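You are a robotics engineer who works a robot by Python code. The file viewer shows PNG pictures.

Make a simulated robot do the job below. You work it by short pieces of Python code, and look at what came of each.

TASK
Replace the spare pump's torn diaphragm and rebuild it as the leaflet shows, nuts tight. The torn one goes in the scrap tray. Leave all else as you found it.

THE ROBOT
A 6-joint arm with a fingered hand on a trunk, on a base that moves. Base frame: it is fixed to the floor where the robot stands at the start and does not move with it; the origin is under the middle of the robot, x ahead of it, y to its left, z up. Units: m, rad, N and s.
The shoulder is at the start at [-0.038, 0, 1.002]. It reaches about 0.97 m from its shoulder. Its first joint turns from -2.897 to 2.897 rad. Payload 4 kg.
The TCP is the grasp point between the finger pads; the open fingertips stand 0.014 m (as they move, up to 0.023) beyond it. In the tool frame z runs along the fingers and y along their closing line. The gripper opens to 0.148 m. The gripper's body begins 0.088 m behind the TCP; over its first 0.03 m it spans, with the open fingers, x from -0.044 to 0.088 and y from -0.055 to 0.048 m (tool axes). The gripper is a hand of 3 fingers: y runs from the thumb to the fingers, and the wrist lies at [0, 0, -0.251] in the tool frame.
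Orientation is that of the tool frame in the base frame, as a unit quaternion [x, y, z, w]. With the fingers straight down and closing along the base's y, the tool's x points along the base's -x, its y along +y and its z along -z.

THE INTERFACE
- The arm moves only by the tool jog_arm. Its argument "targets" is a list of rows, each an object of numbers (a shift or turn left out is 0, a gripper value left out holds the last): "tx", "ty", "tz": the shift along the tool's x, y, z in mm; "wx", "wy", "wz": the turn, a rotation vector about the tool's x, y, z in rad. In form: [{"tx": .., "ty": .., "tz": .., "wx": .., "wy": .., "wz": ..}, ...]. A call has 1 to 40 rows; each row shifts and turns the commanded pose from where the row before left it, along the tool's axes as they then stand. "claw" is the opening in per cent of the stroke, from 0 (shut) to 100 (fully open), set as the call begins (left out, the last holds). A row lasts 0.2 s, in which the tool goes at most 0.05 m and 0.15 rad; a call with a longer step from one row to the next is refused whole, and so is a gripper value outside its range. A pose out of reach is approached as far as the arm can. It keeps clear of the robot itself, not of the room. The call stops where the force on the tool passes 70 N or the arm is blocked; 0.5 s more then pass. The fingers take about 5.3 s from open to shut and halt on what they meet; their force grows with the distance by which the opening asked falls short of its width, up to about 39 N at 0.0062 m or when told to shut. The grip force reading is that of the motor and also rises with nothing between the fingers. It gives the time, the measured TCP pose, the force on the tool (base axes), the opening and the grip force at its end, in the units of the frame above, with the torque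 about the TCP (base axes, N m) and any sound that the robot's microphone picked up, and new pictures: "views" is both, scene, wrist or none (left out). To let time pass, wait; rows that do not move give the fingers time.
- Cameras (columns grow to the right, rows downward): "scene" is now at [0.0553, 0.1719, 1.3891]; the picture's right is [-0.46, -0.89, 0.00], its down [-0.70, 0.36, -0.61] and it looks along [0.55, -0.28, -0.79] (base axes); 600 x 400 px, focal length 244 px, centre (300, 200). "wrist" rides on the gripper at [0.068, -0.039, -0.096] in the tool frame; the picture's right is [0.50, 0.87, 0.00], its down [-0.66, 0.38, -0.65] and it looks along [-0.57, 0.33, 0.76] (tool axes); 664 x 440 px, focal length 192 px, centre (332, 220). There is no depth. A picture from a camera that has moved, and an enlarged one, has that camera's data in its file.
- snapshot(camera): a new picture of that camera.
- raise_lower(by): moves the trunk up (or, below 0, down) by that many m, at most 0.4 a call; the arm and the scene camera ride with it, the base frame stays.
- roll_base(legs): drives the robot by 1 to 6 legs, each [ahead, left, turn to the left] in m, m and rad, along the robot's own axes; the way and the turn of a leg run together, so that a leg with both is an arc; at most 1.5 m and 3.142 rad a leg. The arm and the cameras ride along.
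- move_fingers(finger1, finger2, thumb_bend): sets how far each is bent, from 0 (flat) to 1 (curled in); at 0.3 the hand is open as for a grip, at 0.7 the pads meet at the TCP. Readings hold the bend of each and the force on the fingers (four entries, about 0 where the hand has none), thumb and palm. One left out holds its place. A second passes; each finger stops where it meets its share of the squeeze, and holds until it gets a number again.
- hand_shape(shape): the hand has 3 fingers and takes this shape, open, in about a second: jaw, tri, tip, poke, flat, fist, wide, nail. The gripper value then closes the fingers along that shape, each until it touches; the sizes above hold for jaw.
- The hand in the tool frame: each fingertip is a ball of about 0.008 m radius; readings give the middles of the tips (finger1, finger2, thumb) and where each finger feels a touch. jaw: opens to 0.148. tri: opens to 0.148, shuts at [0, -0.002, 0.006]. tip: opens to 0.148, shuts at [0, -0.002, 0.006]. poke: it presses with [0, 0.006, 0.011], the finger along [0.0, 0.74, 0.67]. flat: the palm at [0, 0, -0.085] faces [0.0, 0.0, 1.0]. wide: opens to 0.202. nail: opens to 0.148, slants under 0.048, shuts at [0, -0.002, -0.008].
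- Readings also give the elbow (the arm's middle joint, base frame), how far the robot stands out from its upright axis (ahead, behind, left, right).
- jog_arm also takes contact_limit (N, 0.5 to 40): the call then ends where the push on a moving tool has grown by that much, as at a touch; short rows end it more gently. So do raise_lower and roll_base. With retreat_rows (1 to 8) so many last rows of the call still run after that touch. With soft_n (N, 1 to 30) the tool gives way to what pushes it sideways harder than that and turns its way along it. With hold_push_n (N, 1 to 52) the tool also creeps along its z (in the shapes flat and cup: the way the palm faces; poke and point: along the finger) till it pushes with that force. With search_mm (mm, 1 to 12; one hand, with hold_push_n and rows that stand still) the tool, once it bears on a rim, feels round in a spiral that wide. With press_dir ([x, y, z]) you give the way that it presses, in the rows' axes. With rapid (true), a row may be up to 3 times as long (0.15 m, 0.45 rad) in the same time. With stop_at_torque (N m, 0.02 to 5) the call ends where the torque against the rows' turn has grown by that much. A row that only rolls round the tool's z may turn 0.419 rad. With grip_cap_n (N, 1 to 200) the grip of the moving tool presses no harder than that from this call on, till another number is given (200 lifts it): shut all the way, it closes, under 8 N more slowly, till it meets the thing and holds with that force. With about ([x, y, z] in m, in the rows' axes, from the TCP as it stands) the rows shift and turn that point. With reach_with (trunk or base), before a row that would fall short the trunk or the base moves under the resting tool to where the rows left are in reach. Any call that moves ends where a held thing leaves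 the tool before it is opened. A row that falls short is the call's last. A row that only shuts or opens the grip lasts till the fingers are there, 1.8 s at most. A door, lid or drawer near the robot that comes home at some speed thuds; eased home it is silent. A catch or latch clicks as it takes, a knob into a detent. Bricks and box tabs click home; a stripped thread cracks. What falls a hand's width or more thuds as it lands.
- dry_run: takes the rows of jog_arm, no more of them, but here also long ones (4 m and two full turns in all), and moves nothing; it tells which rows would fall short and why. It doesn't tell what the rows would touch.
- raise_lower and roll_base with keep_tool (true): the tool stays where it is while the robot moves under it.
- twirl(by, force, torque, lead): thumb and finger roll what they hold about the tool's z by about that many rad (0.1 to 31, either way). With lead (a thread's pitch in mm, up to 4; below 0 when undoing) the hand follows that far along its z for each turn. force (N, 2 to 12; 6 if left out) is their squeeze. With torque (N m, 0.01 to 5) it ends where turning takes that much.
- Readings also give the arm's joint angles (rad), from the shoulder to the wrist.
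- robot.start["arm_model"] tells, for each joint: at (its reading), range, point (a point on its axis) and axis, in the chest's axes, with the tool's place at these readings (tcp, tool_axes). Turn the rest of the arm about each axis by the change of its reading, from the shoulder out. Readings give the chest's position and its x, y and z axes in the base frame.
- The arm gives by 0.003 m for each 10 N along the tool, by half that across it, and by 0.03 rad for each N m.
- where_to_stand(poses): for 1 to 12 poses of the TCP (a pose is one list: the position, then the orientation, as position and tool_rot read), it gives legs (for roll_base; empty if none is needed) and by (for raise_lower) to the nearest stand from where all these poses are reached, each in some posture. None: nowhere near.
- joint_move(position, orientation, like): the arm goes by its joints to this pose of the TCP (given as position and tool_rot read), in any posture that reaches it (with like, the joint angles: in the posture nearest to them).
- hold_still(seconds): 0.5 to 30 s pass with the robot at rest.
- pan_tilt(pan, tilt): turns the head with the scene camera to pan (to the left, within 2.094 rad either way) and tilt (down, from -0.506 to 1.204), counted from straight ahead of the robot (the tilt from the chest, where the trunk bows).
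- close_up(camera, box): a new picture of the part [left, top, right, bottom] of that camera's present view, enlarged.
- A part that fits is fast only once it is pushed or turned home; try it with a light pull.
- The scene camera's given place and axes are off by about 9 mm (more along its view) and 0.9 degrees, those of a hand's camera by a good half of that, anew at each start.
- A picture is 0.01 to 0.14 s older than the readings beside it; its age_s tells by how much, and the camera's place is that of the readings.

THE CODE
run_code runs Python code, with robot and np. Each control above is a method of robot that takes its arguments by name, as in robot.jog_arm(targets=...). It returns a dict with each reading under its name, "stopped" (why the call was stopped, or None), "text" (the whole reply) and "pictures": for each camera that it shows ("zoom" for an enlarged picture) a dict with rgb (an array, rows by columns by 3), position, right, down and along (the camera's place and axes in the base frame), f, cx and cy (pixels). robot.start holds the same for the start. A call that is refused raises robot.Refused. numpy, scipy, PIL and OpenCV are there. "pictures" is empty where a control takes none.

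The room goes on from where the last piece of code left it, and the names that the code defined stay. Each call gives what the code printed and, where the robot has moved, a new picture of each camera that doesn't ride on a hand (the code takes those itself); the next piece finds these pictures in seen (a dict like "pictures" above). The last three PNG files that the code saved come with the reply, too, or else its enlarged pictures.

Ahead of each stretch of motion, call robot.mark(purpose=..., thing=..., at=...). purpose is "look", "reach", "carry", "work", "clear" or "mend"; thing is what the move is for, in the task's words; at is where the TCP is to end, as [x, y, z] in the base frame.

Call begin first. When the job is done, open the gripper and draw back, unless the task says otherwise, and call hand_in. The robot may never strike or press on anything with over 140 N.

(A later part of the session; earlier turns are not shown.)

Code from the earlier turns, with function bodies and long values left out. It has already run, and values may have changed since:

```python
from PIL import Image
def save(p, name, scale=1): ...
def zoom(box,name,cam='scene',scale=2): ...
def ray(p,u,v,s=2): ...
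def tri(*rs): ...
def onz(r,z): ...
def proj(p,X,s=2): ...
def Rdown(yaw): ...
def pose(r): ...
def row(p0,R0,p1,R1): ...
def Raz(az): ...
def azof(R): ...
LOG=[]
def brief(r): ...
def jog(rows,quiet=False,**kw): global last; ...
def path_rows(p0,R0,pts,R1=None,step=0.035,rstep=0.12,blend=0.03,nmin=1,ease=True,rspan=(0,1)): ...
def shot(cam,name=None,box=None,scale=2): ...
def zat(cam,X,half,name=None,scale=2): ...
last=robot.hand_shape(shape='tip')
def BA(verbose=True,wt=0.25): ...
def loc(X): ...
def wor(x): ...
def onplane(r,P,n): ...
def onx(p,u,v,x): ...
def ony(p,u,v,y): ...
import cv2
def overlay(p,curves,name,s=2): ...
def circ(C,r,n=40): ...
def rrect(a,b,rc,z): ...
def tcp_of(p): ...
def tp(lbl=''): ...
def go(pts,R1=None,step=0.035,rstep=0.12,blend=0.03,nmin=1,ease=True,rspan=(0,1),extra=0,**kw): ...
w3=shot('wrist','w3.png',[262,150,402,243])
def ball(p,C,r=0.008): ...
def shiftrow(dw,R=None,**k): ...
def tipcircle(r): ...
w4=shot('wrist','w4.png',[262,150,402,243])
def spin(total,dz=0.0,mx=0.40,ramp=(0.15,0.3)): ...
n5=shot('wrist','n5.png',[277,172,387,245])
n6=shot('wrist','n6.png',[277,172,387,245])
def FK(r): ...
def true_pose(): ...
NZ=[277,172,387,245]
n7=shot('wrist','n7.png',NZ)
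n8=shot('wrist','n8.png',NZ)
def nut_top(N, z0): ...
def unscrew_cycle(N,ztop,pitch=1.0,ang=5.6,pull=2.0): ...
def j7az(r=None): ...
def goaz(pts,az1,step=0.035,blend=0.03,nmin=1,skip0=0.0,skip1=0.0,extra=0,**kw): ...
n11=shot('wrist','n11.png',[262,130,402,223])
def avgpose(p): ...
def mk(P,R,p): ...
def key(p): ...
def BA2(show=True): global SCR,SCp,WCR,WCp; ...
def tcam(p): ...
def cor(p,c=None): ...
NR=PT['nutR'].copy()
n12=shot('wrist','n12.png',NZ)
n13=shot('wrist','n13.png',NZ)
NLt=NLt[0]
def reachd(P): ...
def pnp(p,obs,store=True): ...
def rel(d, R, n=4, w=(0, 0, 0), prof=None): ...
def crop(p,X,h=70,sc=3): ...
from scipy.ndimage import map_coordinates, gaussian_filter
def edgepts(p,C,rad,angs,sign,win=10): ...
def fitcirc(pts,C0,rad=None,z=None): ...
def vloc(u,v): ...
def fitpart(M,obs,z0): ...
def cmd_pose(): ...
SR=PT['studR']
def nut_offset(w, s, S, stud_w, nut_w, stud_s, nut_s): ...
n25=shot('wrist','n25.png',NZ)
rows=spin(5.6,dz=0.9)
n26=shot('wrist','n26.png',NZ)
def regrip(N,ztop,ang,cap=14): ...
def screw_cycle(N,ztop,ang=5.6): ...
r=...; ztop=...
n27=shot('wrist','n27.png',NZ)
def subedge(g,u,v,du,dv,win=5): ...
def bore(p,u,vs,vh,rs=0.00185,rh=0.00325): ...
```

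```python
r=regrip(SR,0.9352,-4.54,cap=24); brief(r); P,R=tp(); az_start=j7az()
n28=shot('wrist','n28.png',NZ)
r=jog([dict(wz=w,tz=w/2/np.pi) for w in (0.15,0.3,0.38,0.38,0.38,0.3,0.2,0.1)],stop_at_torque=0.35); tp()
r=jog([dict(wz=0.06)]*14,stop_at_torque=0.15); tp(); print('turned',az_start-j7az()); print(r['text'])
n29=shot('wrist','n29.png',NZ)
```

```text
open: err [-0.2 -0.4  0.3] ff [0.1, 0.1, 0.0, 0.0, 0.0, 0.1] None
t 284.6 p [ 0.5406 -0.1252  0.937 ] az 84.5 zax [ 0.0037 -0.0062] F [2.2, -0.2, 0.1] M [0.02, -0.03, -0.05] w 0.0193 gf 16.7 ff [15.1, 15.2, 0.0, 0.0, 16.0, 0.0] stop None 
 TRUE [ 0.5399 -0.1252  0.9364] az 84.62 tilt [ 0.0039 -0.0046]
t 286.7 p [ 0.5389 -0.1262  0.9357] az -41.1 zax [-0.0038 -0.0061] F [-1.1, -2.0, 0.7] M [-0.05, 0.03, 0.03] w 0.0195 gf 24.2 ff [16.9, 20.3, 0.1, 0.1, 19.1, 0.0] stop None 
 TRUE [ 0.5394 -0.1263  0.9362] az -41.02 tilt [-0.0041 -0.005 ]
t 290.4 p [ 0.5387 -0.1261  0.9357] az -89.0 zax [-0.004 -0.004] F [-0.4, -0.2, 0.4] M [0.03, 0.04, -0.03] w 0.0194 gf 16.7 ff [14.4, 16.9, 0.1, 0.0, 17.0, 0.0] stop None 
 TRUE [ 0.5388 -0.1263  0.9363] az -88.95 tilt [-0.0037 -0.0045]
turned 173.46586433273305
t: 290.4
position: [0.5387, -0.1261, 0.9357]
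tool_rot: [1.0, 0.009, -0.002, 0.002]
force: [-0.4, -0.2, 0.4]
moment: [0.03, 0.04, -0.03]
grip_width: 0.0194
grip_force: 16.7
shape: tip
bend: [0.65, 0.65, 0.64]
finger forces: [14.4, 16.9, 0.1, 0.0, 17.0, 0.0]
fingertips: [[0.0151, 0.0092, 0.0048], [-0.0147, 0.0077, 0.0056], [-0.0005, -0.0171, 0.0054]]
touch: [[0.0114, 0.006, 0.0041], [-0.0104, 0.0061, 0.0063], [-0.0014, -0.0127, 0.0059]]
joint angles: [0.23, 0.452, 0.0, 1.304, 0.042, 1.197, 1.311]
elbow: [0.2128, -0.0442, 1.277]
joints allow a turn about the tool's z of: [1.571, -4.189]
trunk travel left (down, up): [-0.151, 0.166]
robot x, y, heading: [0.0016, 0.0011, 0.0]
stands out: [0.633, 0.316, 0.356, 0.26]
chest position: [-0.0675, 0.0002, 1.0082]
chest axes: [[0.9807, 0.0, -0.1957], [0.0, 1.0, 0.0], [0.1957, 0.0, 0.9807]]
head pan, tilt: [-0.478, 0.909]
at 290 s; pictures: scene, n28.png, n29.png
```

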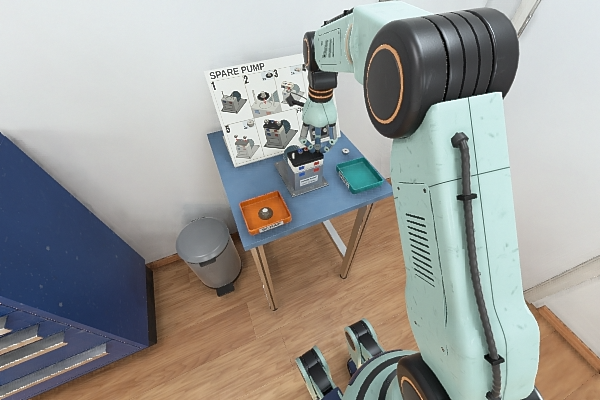

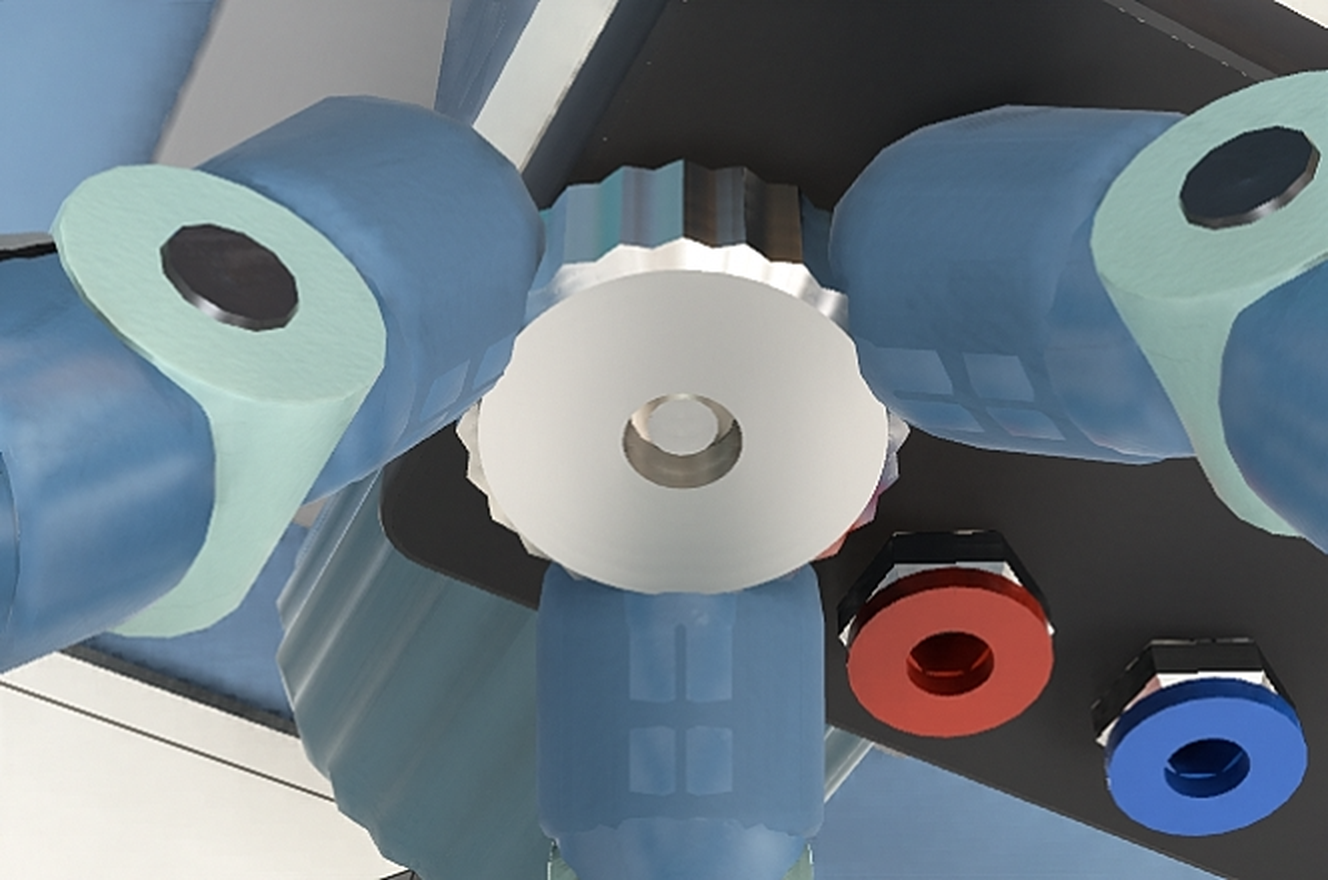

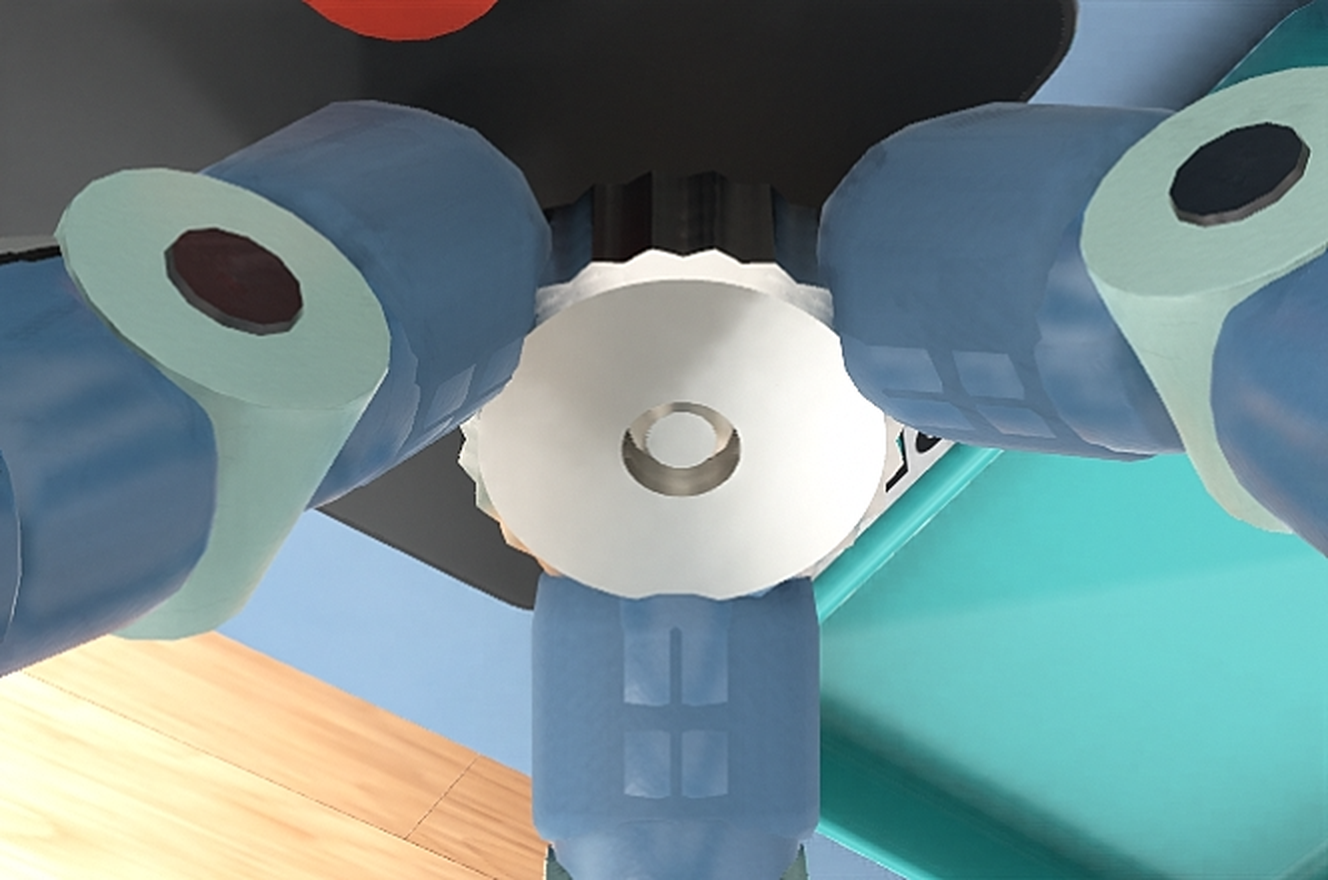

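```python
print(bore(n28,682,455,489),bore(n29,681,467,496))
r=jog([dict(wz=0.07)]*14,stop_at_torque=0.2); tp(); print('turned',az_start-j7az()); print(r['text'])
n30=shot('wrist','n30.png',NZ)
```

```text
(np.float64(32.79), np.float64(1.242)) (np.float64(28.22), np.float64(0.839))
t 293.6 p [ 0.5382 -0.1253  0.9372] az -145.0 zax [-0.0018  0.0009] F [-1.4, 0.5, 0.5] M [0.04, 0.01, 0.09] w 0.0194 gf 23.7 ff [20.7, 21.7, 0.1, 0.0, 22.3, 0.0] stop None 
 TRUE [ 0.538  -0.1255  0.9361] az -145.10 tilt [-0.003  -0.0007]
turned 229.52369420911677
t: 293.6
position: [0.5382, -0.1253, 0.9372]
tool_rot: [0.887, -0.462, -0.001, 0.0]
force: [-1.4, 0.5, 0.5]
moment: [0.04, 0.01, 0.09]
grip_width: 0.0194
grip_force: 23.7
shape: tip
bend: [0.65, 0.66, 0.65]
finger forces: [20.7, 21.7, 0.1, 0.0, 22.3, 0.0]
fingertips: [[0.0147, 0.0073, 0.0052], [-0.014, 0.008, 0.0055], [0.0002, -0.0176, 0.0052]]
touch: [[0.0116, 0.0061, 0.0053], [-0.0101, 0.0057, 0.0053], [-0.0003, -0.0115, 0.0051]]
joint angles: [0.23, 0.452, 0.0, 1.306, 0.047, 1.196, 2.29]
elbow: [0.2103, -0.0448, 1.2754]
joints allow a turn about the tool's z of: [0.698, -5.236]
trunk travel left (down, up): [-0.151, 0.166]
robot x, y, heading: [0.0016, 0.0011, 0.0]
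stands out: [0.639, 0.315, 0.356, 0.26]
chest position: [-0.0674, 0.0002, 1.0082]
chest axes: [[0.9806, 0.0, -0.1958], [0.0, 1.0, 0.0], [0.1958, 0.0, 0.9806]]
head pan, tilt: [-0.478, 0.909]
at 294 s; pictures: scene, n30.png
```

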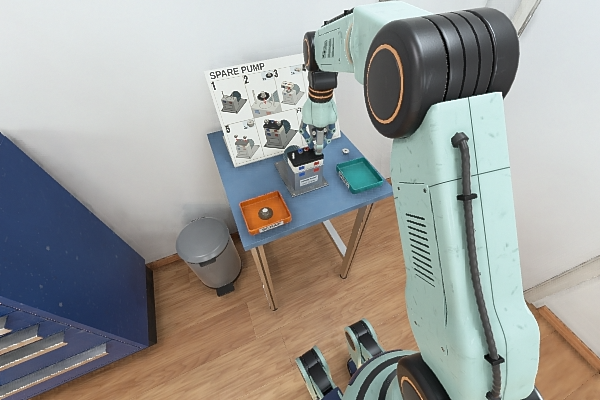

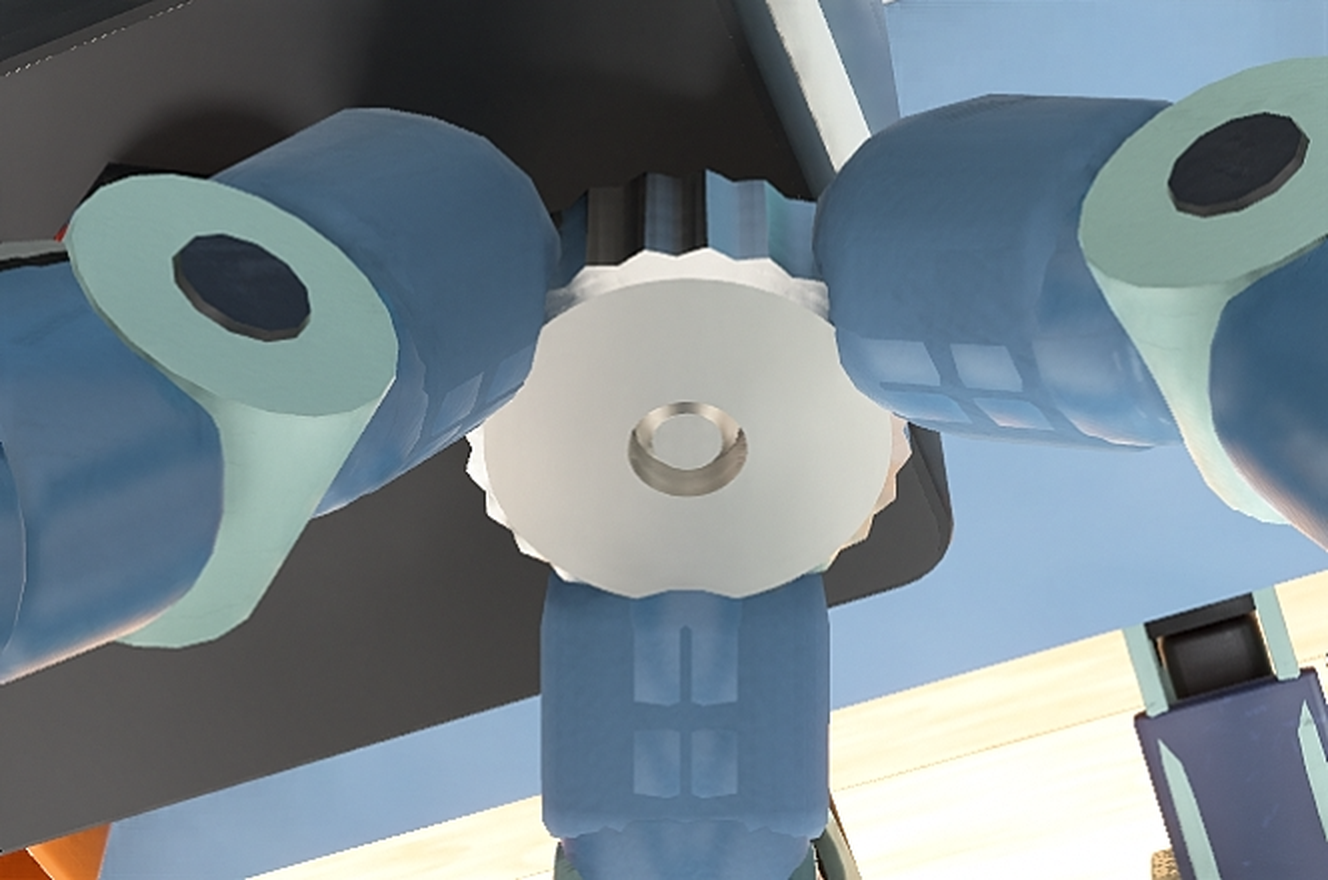

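```python
print(bore(n30,687,470,497))
def cr(p,u,v,h=36,sc=6):
    k=p['f']/n30['f']; M=np.array([[sc/k,0,h*sc-(u/2-0.5)*sc/k],[0,sc/k,h*sc-(v/2-0.5)*sc/k]])
    return cv2.warpAffine(np.ascontiguousarray(p['rgb']).astype(np.uint8),M,(2*h*sc,2*h*sc),flags=cv2.INTER_CUBIC)
ims=[cr(w3,633,569),cr(w4,659,588),cr(n12,684,465),cr(n7,695,465),cr(n29,681,449),cr(n30,688,449)]
Image.fromarray(np.vstack([np.hstack(ims[:3]),np.hstack(ims[3:])])).save('cmp.png')
print([(l['t'],l['moment'][2]) for l in LOG[-6:]], [k for l in LOG for k in l if 'sound' in k.lower() or 'hear' in k.lower()])
print(set(k for l in LOG for k in l))
```

```text
(np.float64(26.42), np.float64(0.669))
[(278.9, 0.03), (283.1, -0.02), (284.6, -0.05), (286.7, 0.03), (290.4, -0.03), (293.6, 0.09)] []
{'robot x, y, heading', 'shape', 'moment', 'out of reach, approached as far as the arm can', 'chest position', 'stopped in row 8', 'position', 'tool_rot', 'bend', 'finger forces', 'head pan, tilt', 'stopped in row 9', 'chest axes', 'trunk travel left (down, up)', 'text', 'fingertips', 'stopped', 'joint angles', 'mean force', 'stopped in row 7', 'touch', 'force', 'stopped in row 3', 't', 'stopped in row 10', 'grip_force', "joints allow a turn about the tool's z of", 'grip_width', 'elbow', 'stands out'}
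at 294 s; pictures: cmp.png
```

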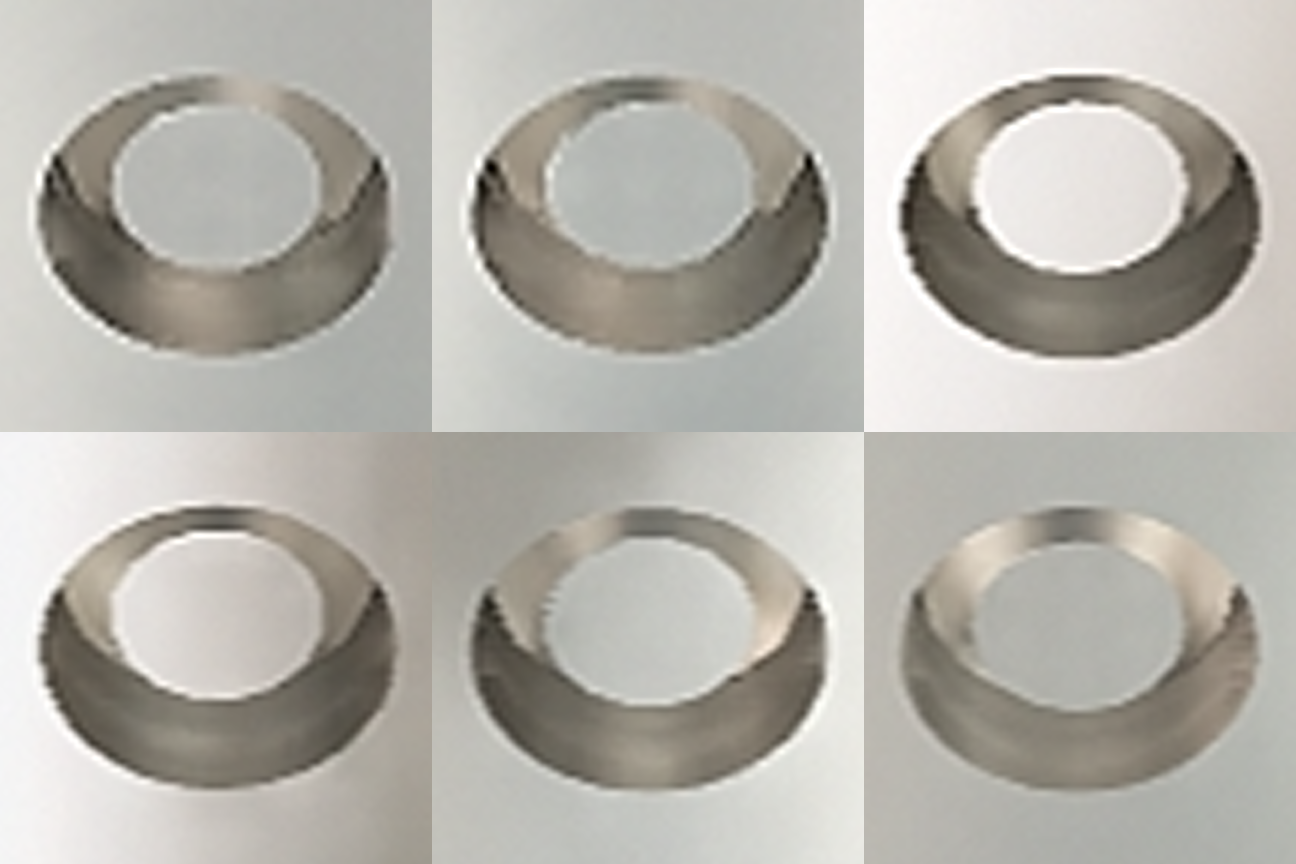

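```python
def hold(n=3,s=0.5):
    global last
    out=[]
    for i in range(n):
        r=robot.hold_still(seconds=s); last=r; LOG.append({k:v for k,v in r.items() if k!='pictures'}); out.append(r['moment'][2])
    print('Mz',out,np.mean(out)); return r
r=hold(4); print(r['text'])
```

```text
Mz [0.09, 0.09, 0.07, 0.02] 0.0675
t: 295.6
position: [0.5383, -0.1253, 0.9372]
tool_rot: [0.887, -0.462, -0.001, 0.0]
force: [-0.6, 0.8, 1.1]
mean force: [-0.78, 0.91, 0.07]
moment: [0.0, 0.0, 0.02]
grip_width: 0.0193
grip_force: 24.1
shape: tip
bend: [0.65, 0.66, 0.65]
finger forces: [20.6, 22.2, 0.0, 0.0, 22.2, 0.0]
fingertips: [[0.0148, 0.0087, 0.0051], [-0.014, 0.008, 0.0055], [0.0002, -0.0176, 0.0052]]
touch: [[0.0104, 0.0062, 0.0046], [-0.0096, 0.0062, 0.0054], [-0.0003, -0.0122, 0.0053]]
joint angles: [0.23, 0.452, 0.0, 1.306, 0.047, 1.196, 2.288]
elbow: [0.2103, -0.0448, 1.2754]
trunk travel left (down, up): [-0.151, 0.166]
robot x, y, heading: [0.0016, 0.0011, 0.0]
stands out: [0.639, 0.315, 0.356, 0.26]
chest position: [-0.0674, 0.0002, 1.0082]
chest axes: [[0.9806, 0.0, -0.1958], [0.0, 1.0, 0.0], [0.1958, 0.0, 0.9806]]
head pan, tilt: [-0.478, 0.909]
at 296 s; pictures: scene
```

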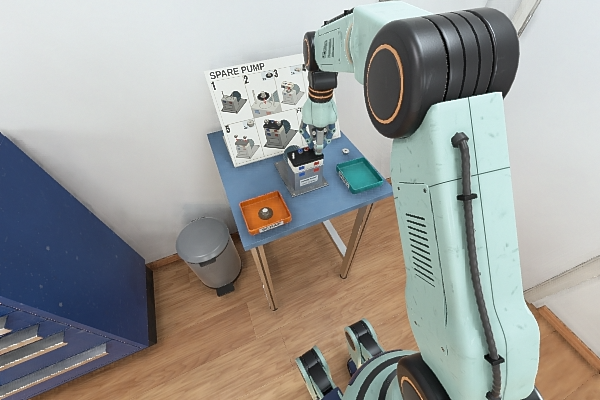

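```python
r=jog([dict(wz=0.05)]*12,stop_at_torque=0.15); tp(); print('turned',az_start-j7az()); print(r['text'])
n31=shot('wrist','n31.png',NZ)
```

```text
t 298.4 p [ 0.5385 -0.1252  0.9373] az -179.4 zax [-0.0014 -0.0014] F [-0.6, 3.7, -0.1] M [0.04, 0.02, 0.2] w 0.0191 gf 24.5 ff [19.8, 22.4, 0.0, 0.0, 22.6, 0.0] stop None 
 TRUE [ 0.5387 -0.1253  0.9365] az -179.28 tilt [-0.0005 -0.0027]
turned 263.84935734719124
t: 298.4
position: [0.5385, -0.1252, 0.9373]
tool_rot: [0.711, -0.703, 0.0, 0.001]
force: [-0.6, 3.7, -0.1]
moment: [0.04, 0.02, 0.2]
grip_width: 0.0191
grip_force: 24.5
shape: tip
bend: [0.65, 0.66, 0.65]
finger forces: [19.8, 22.4, 0.0, 0.0, 22.6, 0.0]
fingertips: [[0.0151, 0.0077, 0.0051], [-0.014, 0.008, 0.0055], [0.0001, -0.0171, 0.0062]]
touch: [[0.011, 0.0057, 0.0047], [-0.0098, 0.0055, 0.0057], [0.0, -0.0116, 0.0066]]
joint angles: [0.23, 0.449, 0.0, 1.309, 0.045, 1.192, 2.885]
elbow: [0.2097, -0.047, 1.2768]
joints allow a turn about the tool's z of: [0.0, -5.76]
trunk travel left (down, up): [-0.151, 0.166]
robot x, y, heading: [0.0016, 0.0011, 0.0]
stands out: [0.601, 0.315, 0.356, 0.26]
chest position: [-0.0672, 0.0004, 1.0082]
chest axes: [[0.9806, 0.0, -0.196], [0.0, 1.0, -0.0002], [0.196, 0.0002, 0.9806]]
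head pan, tilt: [-0.478, 0.909]
at 298 s; pictures: scene, n31.png
```

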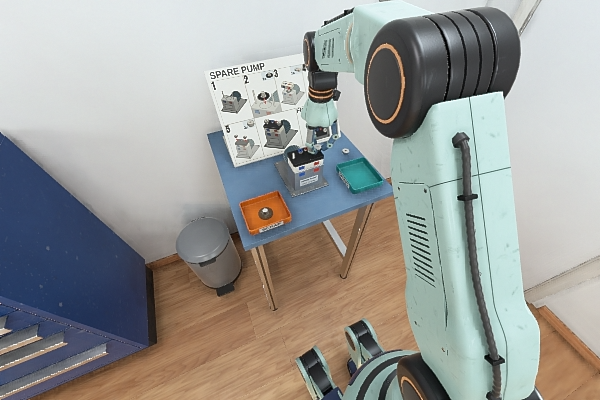

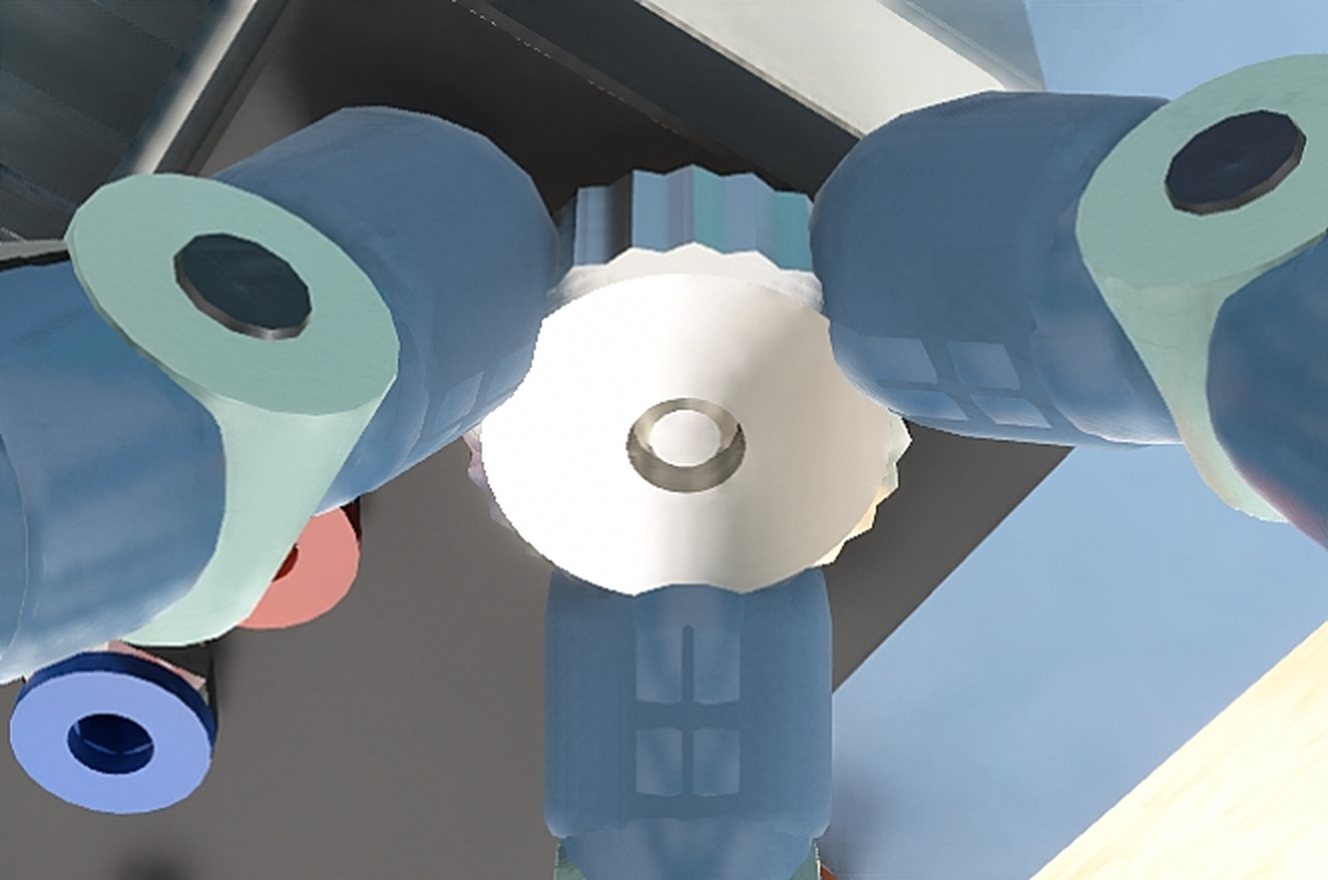

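```python
print(bore(n31,686,467,492))
d=robot.dry_run(targets=[dict(wz=0.025)]*3); print(d['text'])
if 'every row' in d['text']:
    r=jog([dict(wz=0.025)]*3+[{}],stop_at_torque=0.25); tp(); print('turned',az_start-j7az(),r['joint angles'])
    n32=shot('wrist','n32.png',NZ)
    hold(2)
```

```text
(np.float64(26.48), np.float64(0.677))
every row is in reach
fingertips at the last pose, as now bent (base frame): [[0.53, -0.14, 0.932], [0.532, -0.111, 0.931], [0.556, -0.127, 0.931]]
t 299.3 p [ 0.5386 -0.1251  0.9373] az 176.5 zax [-0.0015 -0.0014] F [-0.1, 2.3, 1.0] M [0.01, -0.02, 0.17] w 0.019 gf 24.1 ff [20.2, 22.5, 0.0, 0.0, 21.9, 0.0] stop None 
 TRUE [ 0.5383 -0.1252  0.9365] az 176.51 tilt [-0.0008 -0.0002]
turned 267.9838167040201 [0.232, 0.45, 0.0, 1.307, 0.049, 1.194, 2.957]
Mz [0.23, 0.19] 0.21000000000000002
at 300 s; pictures: scene, n32.png
```

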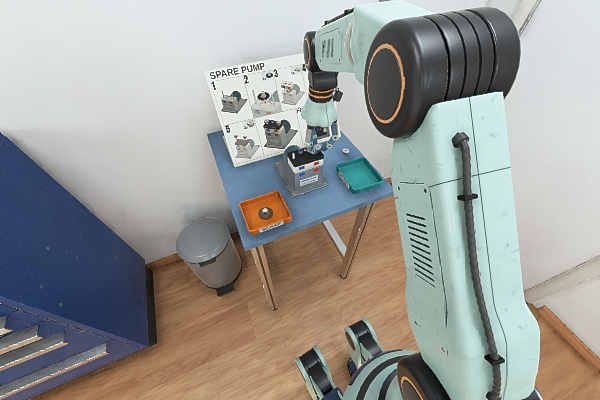

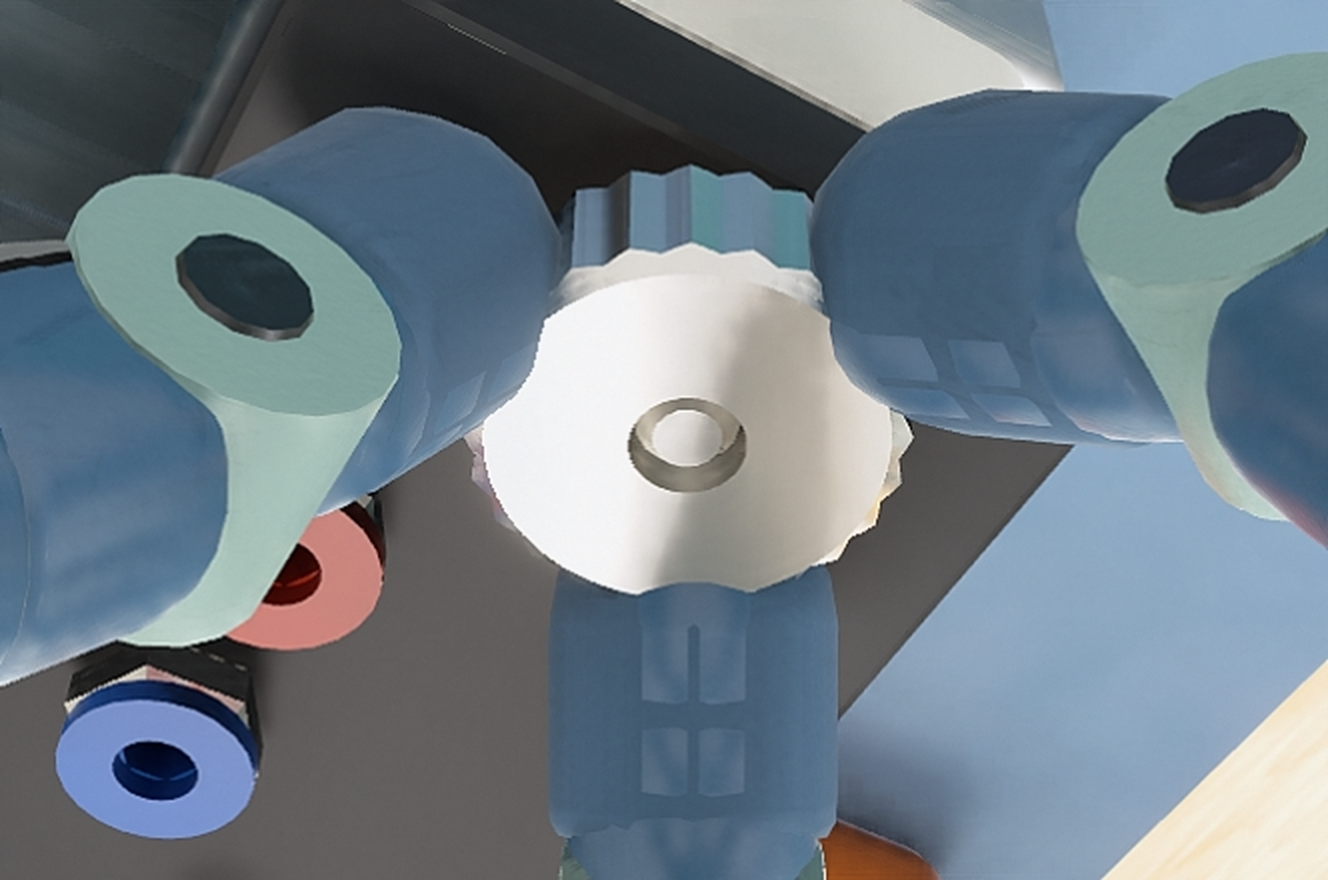

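```python
r=regrip(SR,0.9347,-2.6,cap=30); brief(r); P,R=tp(); az_start=j7az()
n33=shot('wrist','n33.png',NZ)
r=jog([dict(wz=0.06)]*9,stop_at_torque=0.42); tp(); print('turned',az_start-j7az()); 
n34=shot('wrist','n34.png',NZ); print(r['text'])
```

```text
open: err [ 0.9  0.  -0.8] ff [0.0, 0.0, 0.1, 0.0, 0.0, 0.0] None
t 305.8 p [ 0.5381 -0.1255  0.9374] az -35.0 zax [ 0.001  -0.0062] F [-2.1, 0.9, -0.5] M [0.01, 0.01, 0.01] w 0.0207 gf 30.4 ff [25.9, 25.7, 0.0, 0.0, 28.6, 0.0] stop None 
 TRUE [ 0.5386 -0.1257  0.9369] az -34.98 tilt [ 0.0014 -0.0073]
t 309.1 p [ 0.538  -0.1253  0.937 ] az -65.3 zax [ 0.0028 -0.0035] F [-3.9, 2.1, 1.0] M [0.05, 0.03, 0.34] w 0.0211 gf 30.0 ff [29.8, 30.6, 0.0, 0.0, 31.8, 0.0] stop None 
 TRUE [ 0.5382 -0.1257  0.9361] az -65.29 tilt [ 0.0025 -0.0016]
turned 30.317177366569183
t: 309.1
position: [0.538, -0.1253, 0.937]
tool_rot: [0.977, 0.214, 0.001, 0.002]
force: [-3.9, 2.1, 1.0]
moment: [0.05, 0.03, 0.34]
grip_width: 0.0211
grip_force: 30.0
shape: tip
bend: [0.65, 0.66, 0.65]
finger forces: [29.8, 30.6, 0.0, 0.0, 31.8, 0.0]
fingertips: [[0.0151, 0.0079, 0.0051], [-0.0126, 0.0096, 0.0045], [-0.0001, -0.0159, 0.0043]]
touch: [[0.0107, 0.0072, 0.005], [-0.0109, 0.0074, 0.0058], [0.0009, -0.0116, 0.0054]]
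joint angles: [0.232, 0.449, 0.0, 1.311, 0.049, 1.189, 0.894]
elbow: [0.2144, -0.0454, 1.2808]
joints allow a turn about the tool's z of: [2.094, -3.84]
trunk travel left (down, up): [-0.151, 0.166]
robot x, y, heading: [0.0016, 0.0011, 0.0]
stands out: [0.608, 0.316, 0.356, 0.26]
chest position: [-0.068, 0.0003, 1.0082]
chest axes: [[0.9808, 0.0, -0.1952], [0.0, 1.0, -0.0001], [0.1952, 0.0001, 0.9808]]
head pan, tilt: [-0.478, 0.909]
at 309 s; pictures: scene, n33.png, n34.png
```

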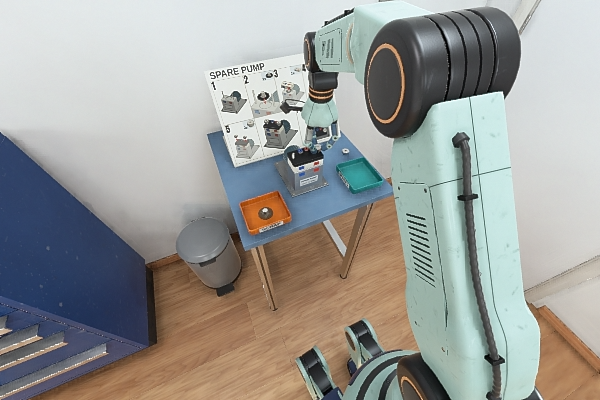

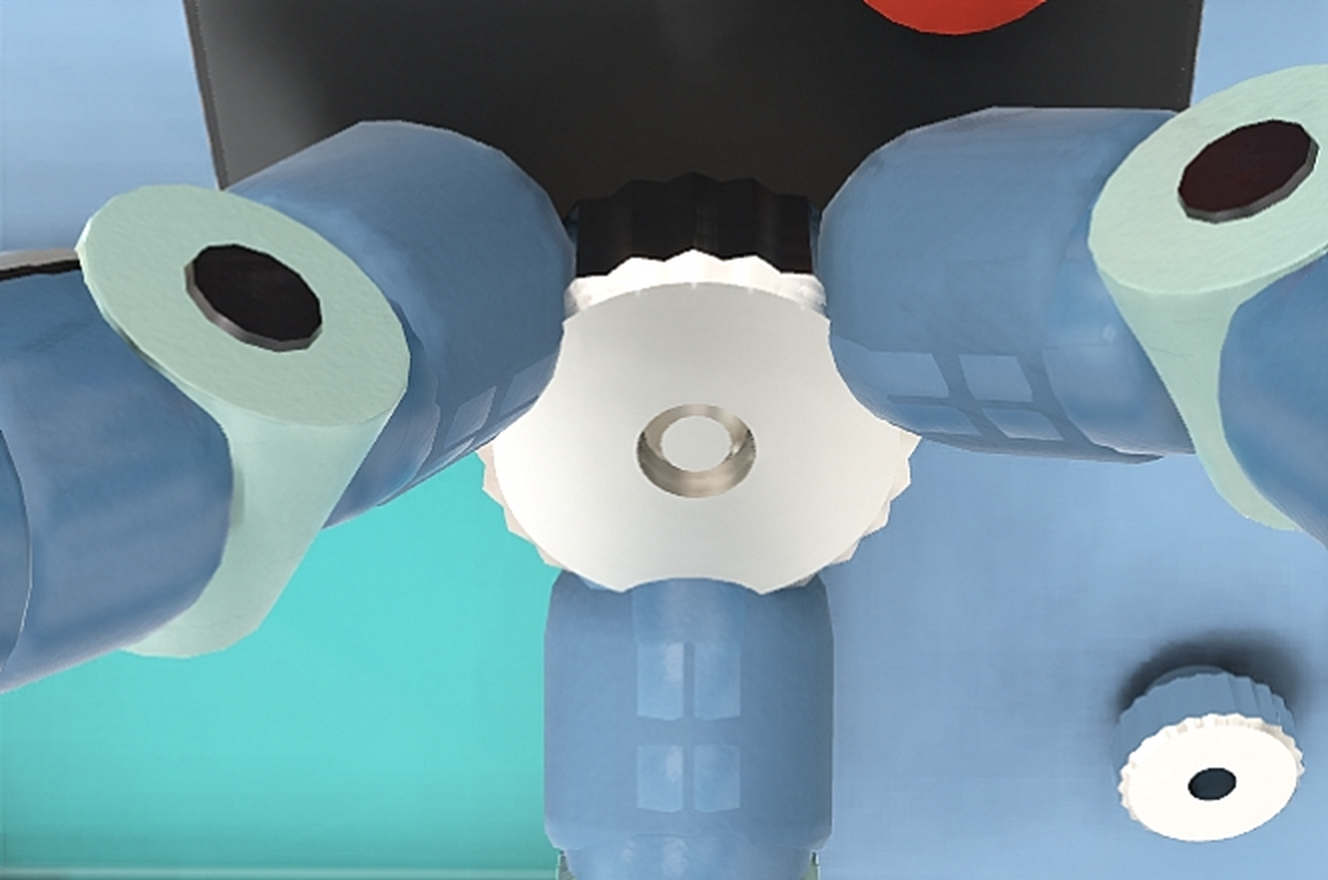

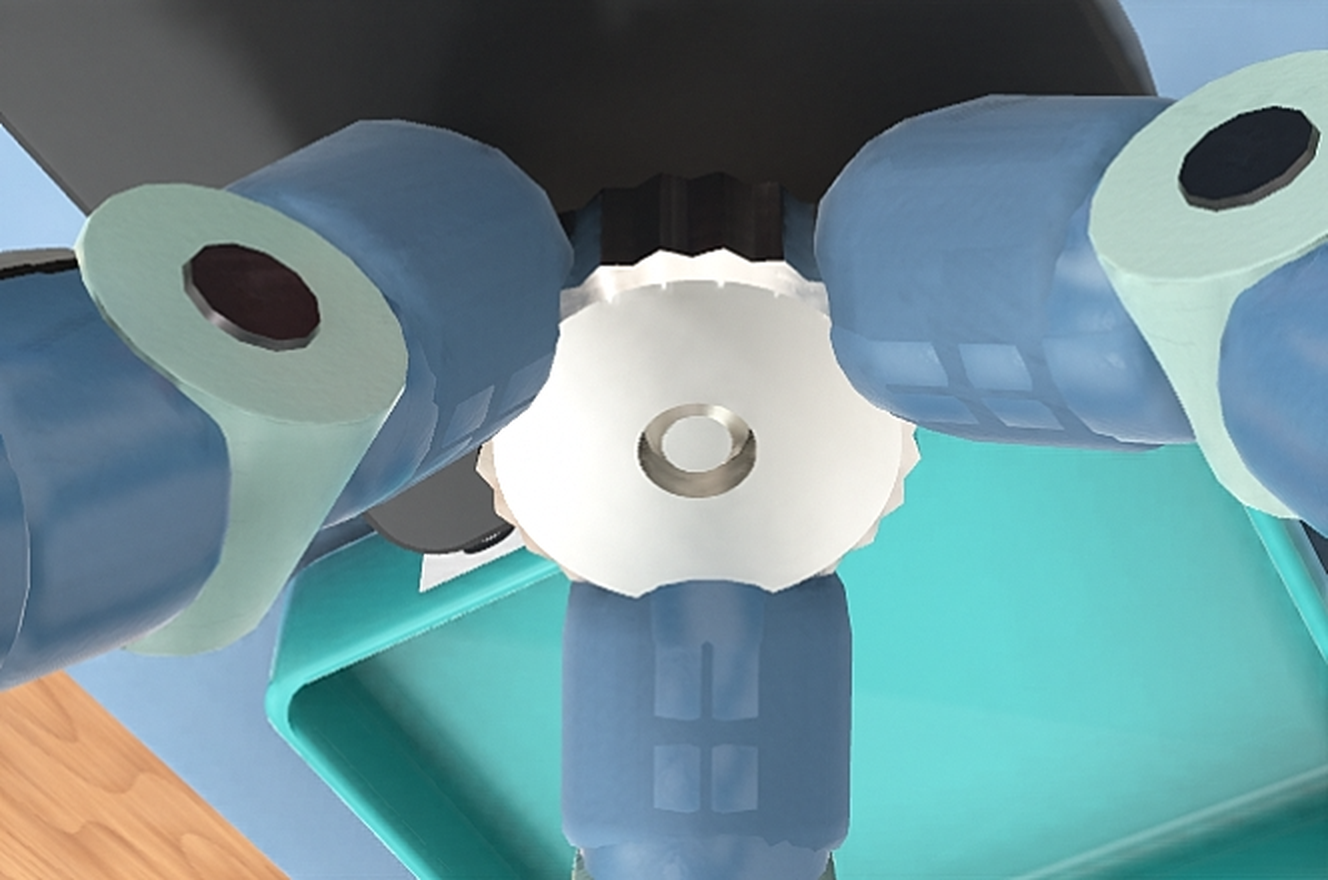

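```python
r=jog([dict(wz=0.06)]*13,stop_at_torque=0.19); tp(); print('turned',az_start-j7az()); print(r['text'])
n35=shot('wrist','n35.png',NZ)
```

```text
t 311.6 p [ 0.538  -0.1249  0.9377] az -88.4 zax [ 0.002 -0.002] F [-0.4, 0.2, 0.0] M [-0.02, 0.0, 0.47] w 0.021 gf 30.1 ff [31.3, 31.0, 0.0, 0.1, 29.1, 0.0] stop stopped in row 8: the torque grew by the amount asked; the commanded pose is now the measured one 
 TRUE [ 0.5386 -0.1251  0.9365] az -88.28 tilt [ 0.002  -0.0026]
turned 53.42263239421999
t: 311.6
position: [0.538, -0.1249, 0.9377]
tool_rot: [1.0, 0.014, 0.001, 0.001]
force: [-0.4, 0.2, 0.0]
moment: [-0.02, 0.0, 0.47]
grip_width: 0.021
grip_force: 30.1
shape: tip
bend: [0.65, 0.66, 0.65]
finger forces: [31.3, 31.0, 0.0, 0.1, 29.1, 0.0]
fingertips: [[0.0146, 0.0099, 0.0056], [-0.0142, 0.0101, 0.0049], [-0.0001, -0.0159, 0.0043]]
touch: [[0.0116, 0.0083, 0.0051], [-0.0102, 0.0067, 0.005], [0.0014, -0.0114, 0.0053]]
joint angles: [0.229, 0.447, 0.0, 1.311, 0.045, 1.19, 1.299]
elbow: [0.2144, -0.0454, 1.2808]
joints allow a turn about the tool's z of: [1.571, -4.189]
trunk travel left (down, up): [-0.151, 0.166]
robot x, y, heading: [0.0016, 0.0011, 0.0]
stands out: [0.632, 0.316, 0.356, 0.26]
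chest position: [-0.0676, 0.0002, 1.0082]
chest axes: [[0.9807, 0.0, -0.1956], [0.0, 1.0, 0.0], [0.1956, 0.0, 0.9807]]
head pan, tilt: [-0.478, 0.909]
stopped in row 8: the torque grew by the amount asked; the commanded pose is now the measured one
at 312 s; pictures: scene, n35.png
```

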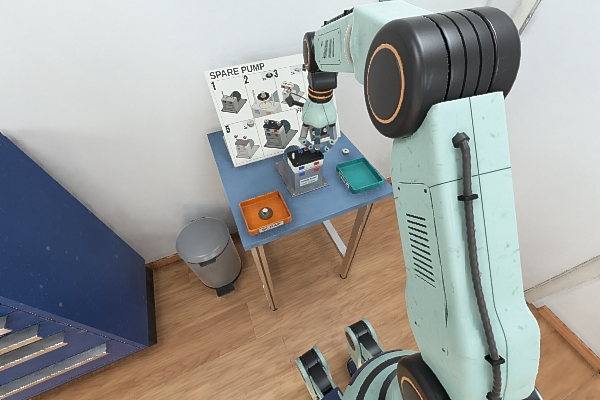

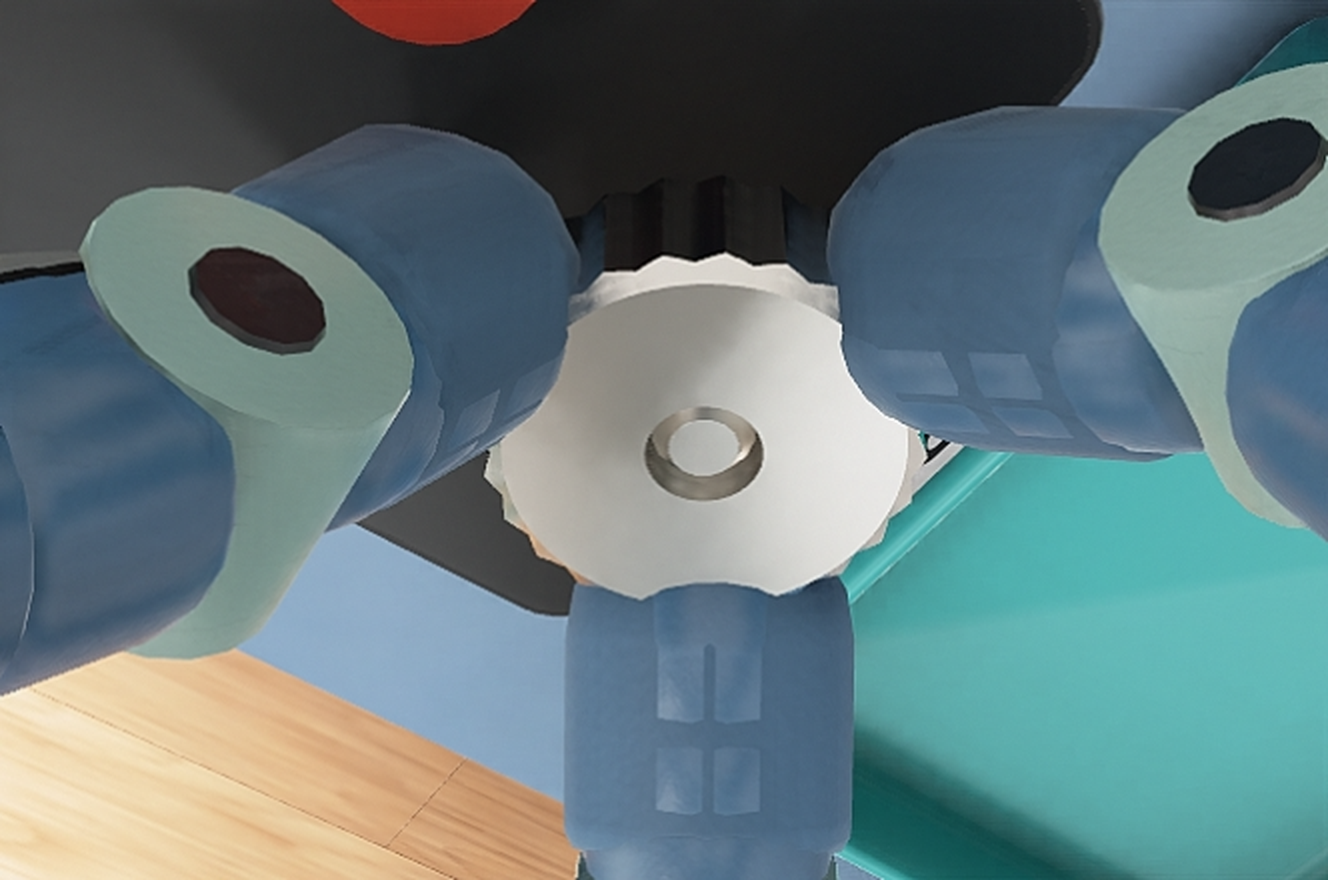

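```python
robot.mark(purpose='clear',thing='right nut',at=[float(SR[0]),float(SR[1]),0.965])
r=jog([{}],claw=26); P,R=tp(); print(r['text'].splitlines()[-1])
n36=shot('wrist','n36.png',NZ)
T=np.array([NLt[0],NLt[1],0.8168])
robot.mark(purpose='reach',thing='left nut',at=[float(x) for x in T])
print([round(reachd(q),3) for q in ([0.568,-0.215,0.962],[T[0],T[1],0.91])])
r=goaz([[P[0],P[1],0.968],[0.568,-0.215,0.962],[T[0],T[1],0.91],T+[0,0,0.018]],130,skip0=0.008,skip1=0.02,blend=0.02,extra=2); P,R=tp(); print(P-T,'cmd',cmd_pose()-T,'out of reach' in r['text'])
n40=shot('wrist','n40.png',[277,152,387,225]); s40=zat('scene',NR,50,'s40.png')
```

```text
t 312.9 p [ 0.538  -0.1251  0.9377] az -89.1 zax [ 0.002 -0.006] F [0.4, -0.2, 0.3] M [0.02, 0.0, -0.01] w 0.0378 gf 0.0 ff [0.0, 0.1, 0.1, 0.0, 0.0, 0.1] stop None 
 TRUE [ 0.5381 -0.125   0.9364] az -89.08 tilt [ 0.0013 -0.0038]
head pan, tilt: [-0.478, 0.909]
[np.float64(0.677), np.float64(0.715)]
t 320.3 p [ 0.6001 -0.2824  0.8343] az 129.6 zax [ 0.0014 -0.0038] F [0.3, 0.7, -0.8] M [0.0, 0.02, 0.01] w 0.0371 gf 0.1 ff [0.0, 0.1, 0.0, 0.0, 0.1, 0.0] stop None 
 TRUE [ 0.6001 -0.2829  0.8351] az 129.65 tilt [ 0.001  -0.0038]
[0.0009 0.     0.0183] cmd [0.0001 0.0001 0.0178] False
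at 320 s; pictures: scene, n36.png, n40.png, s40.png
```

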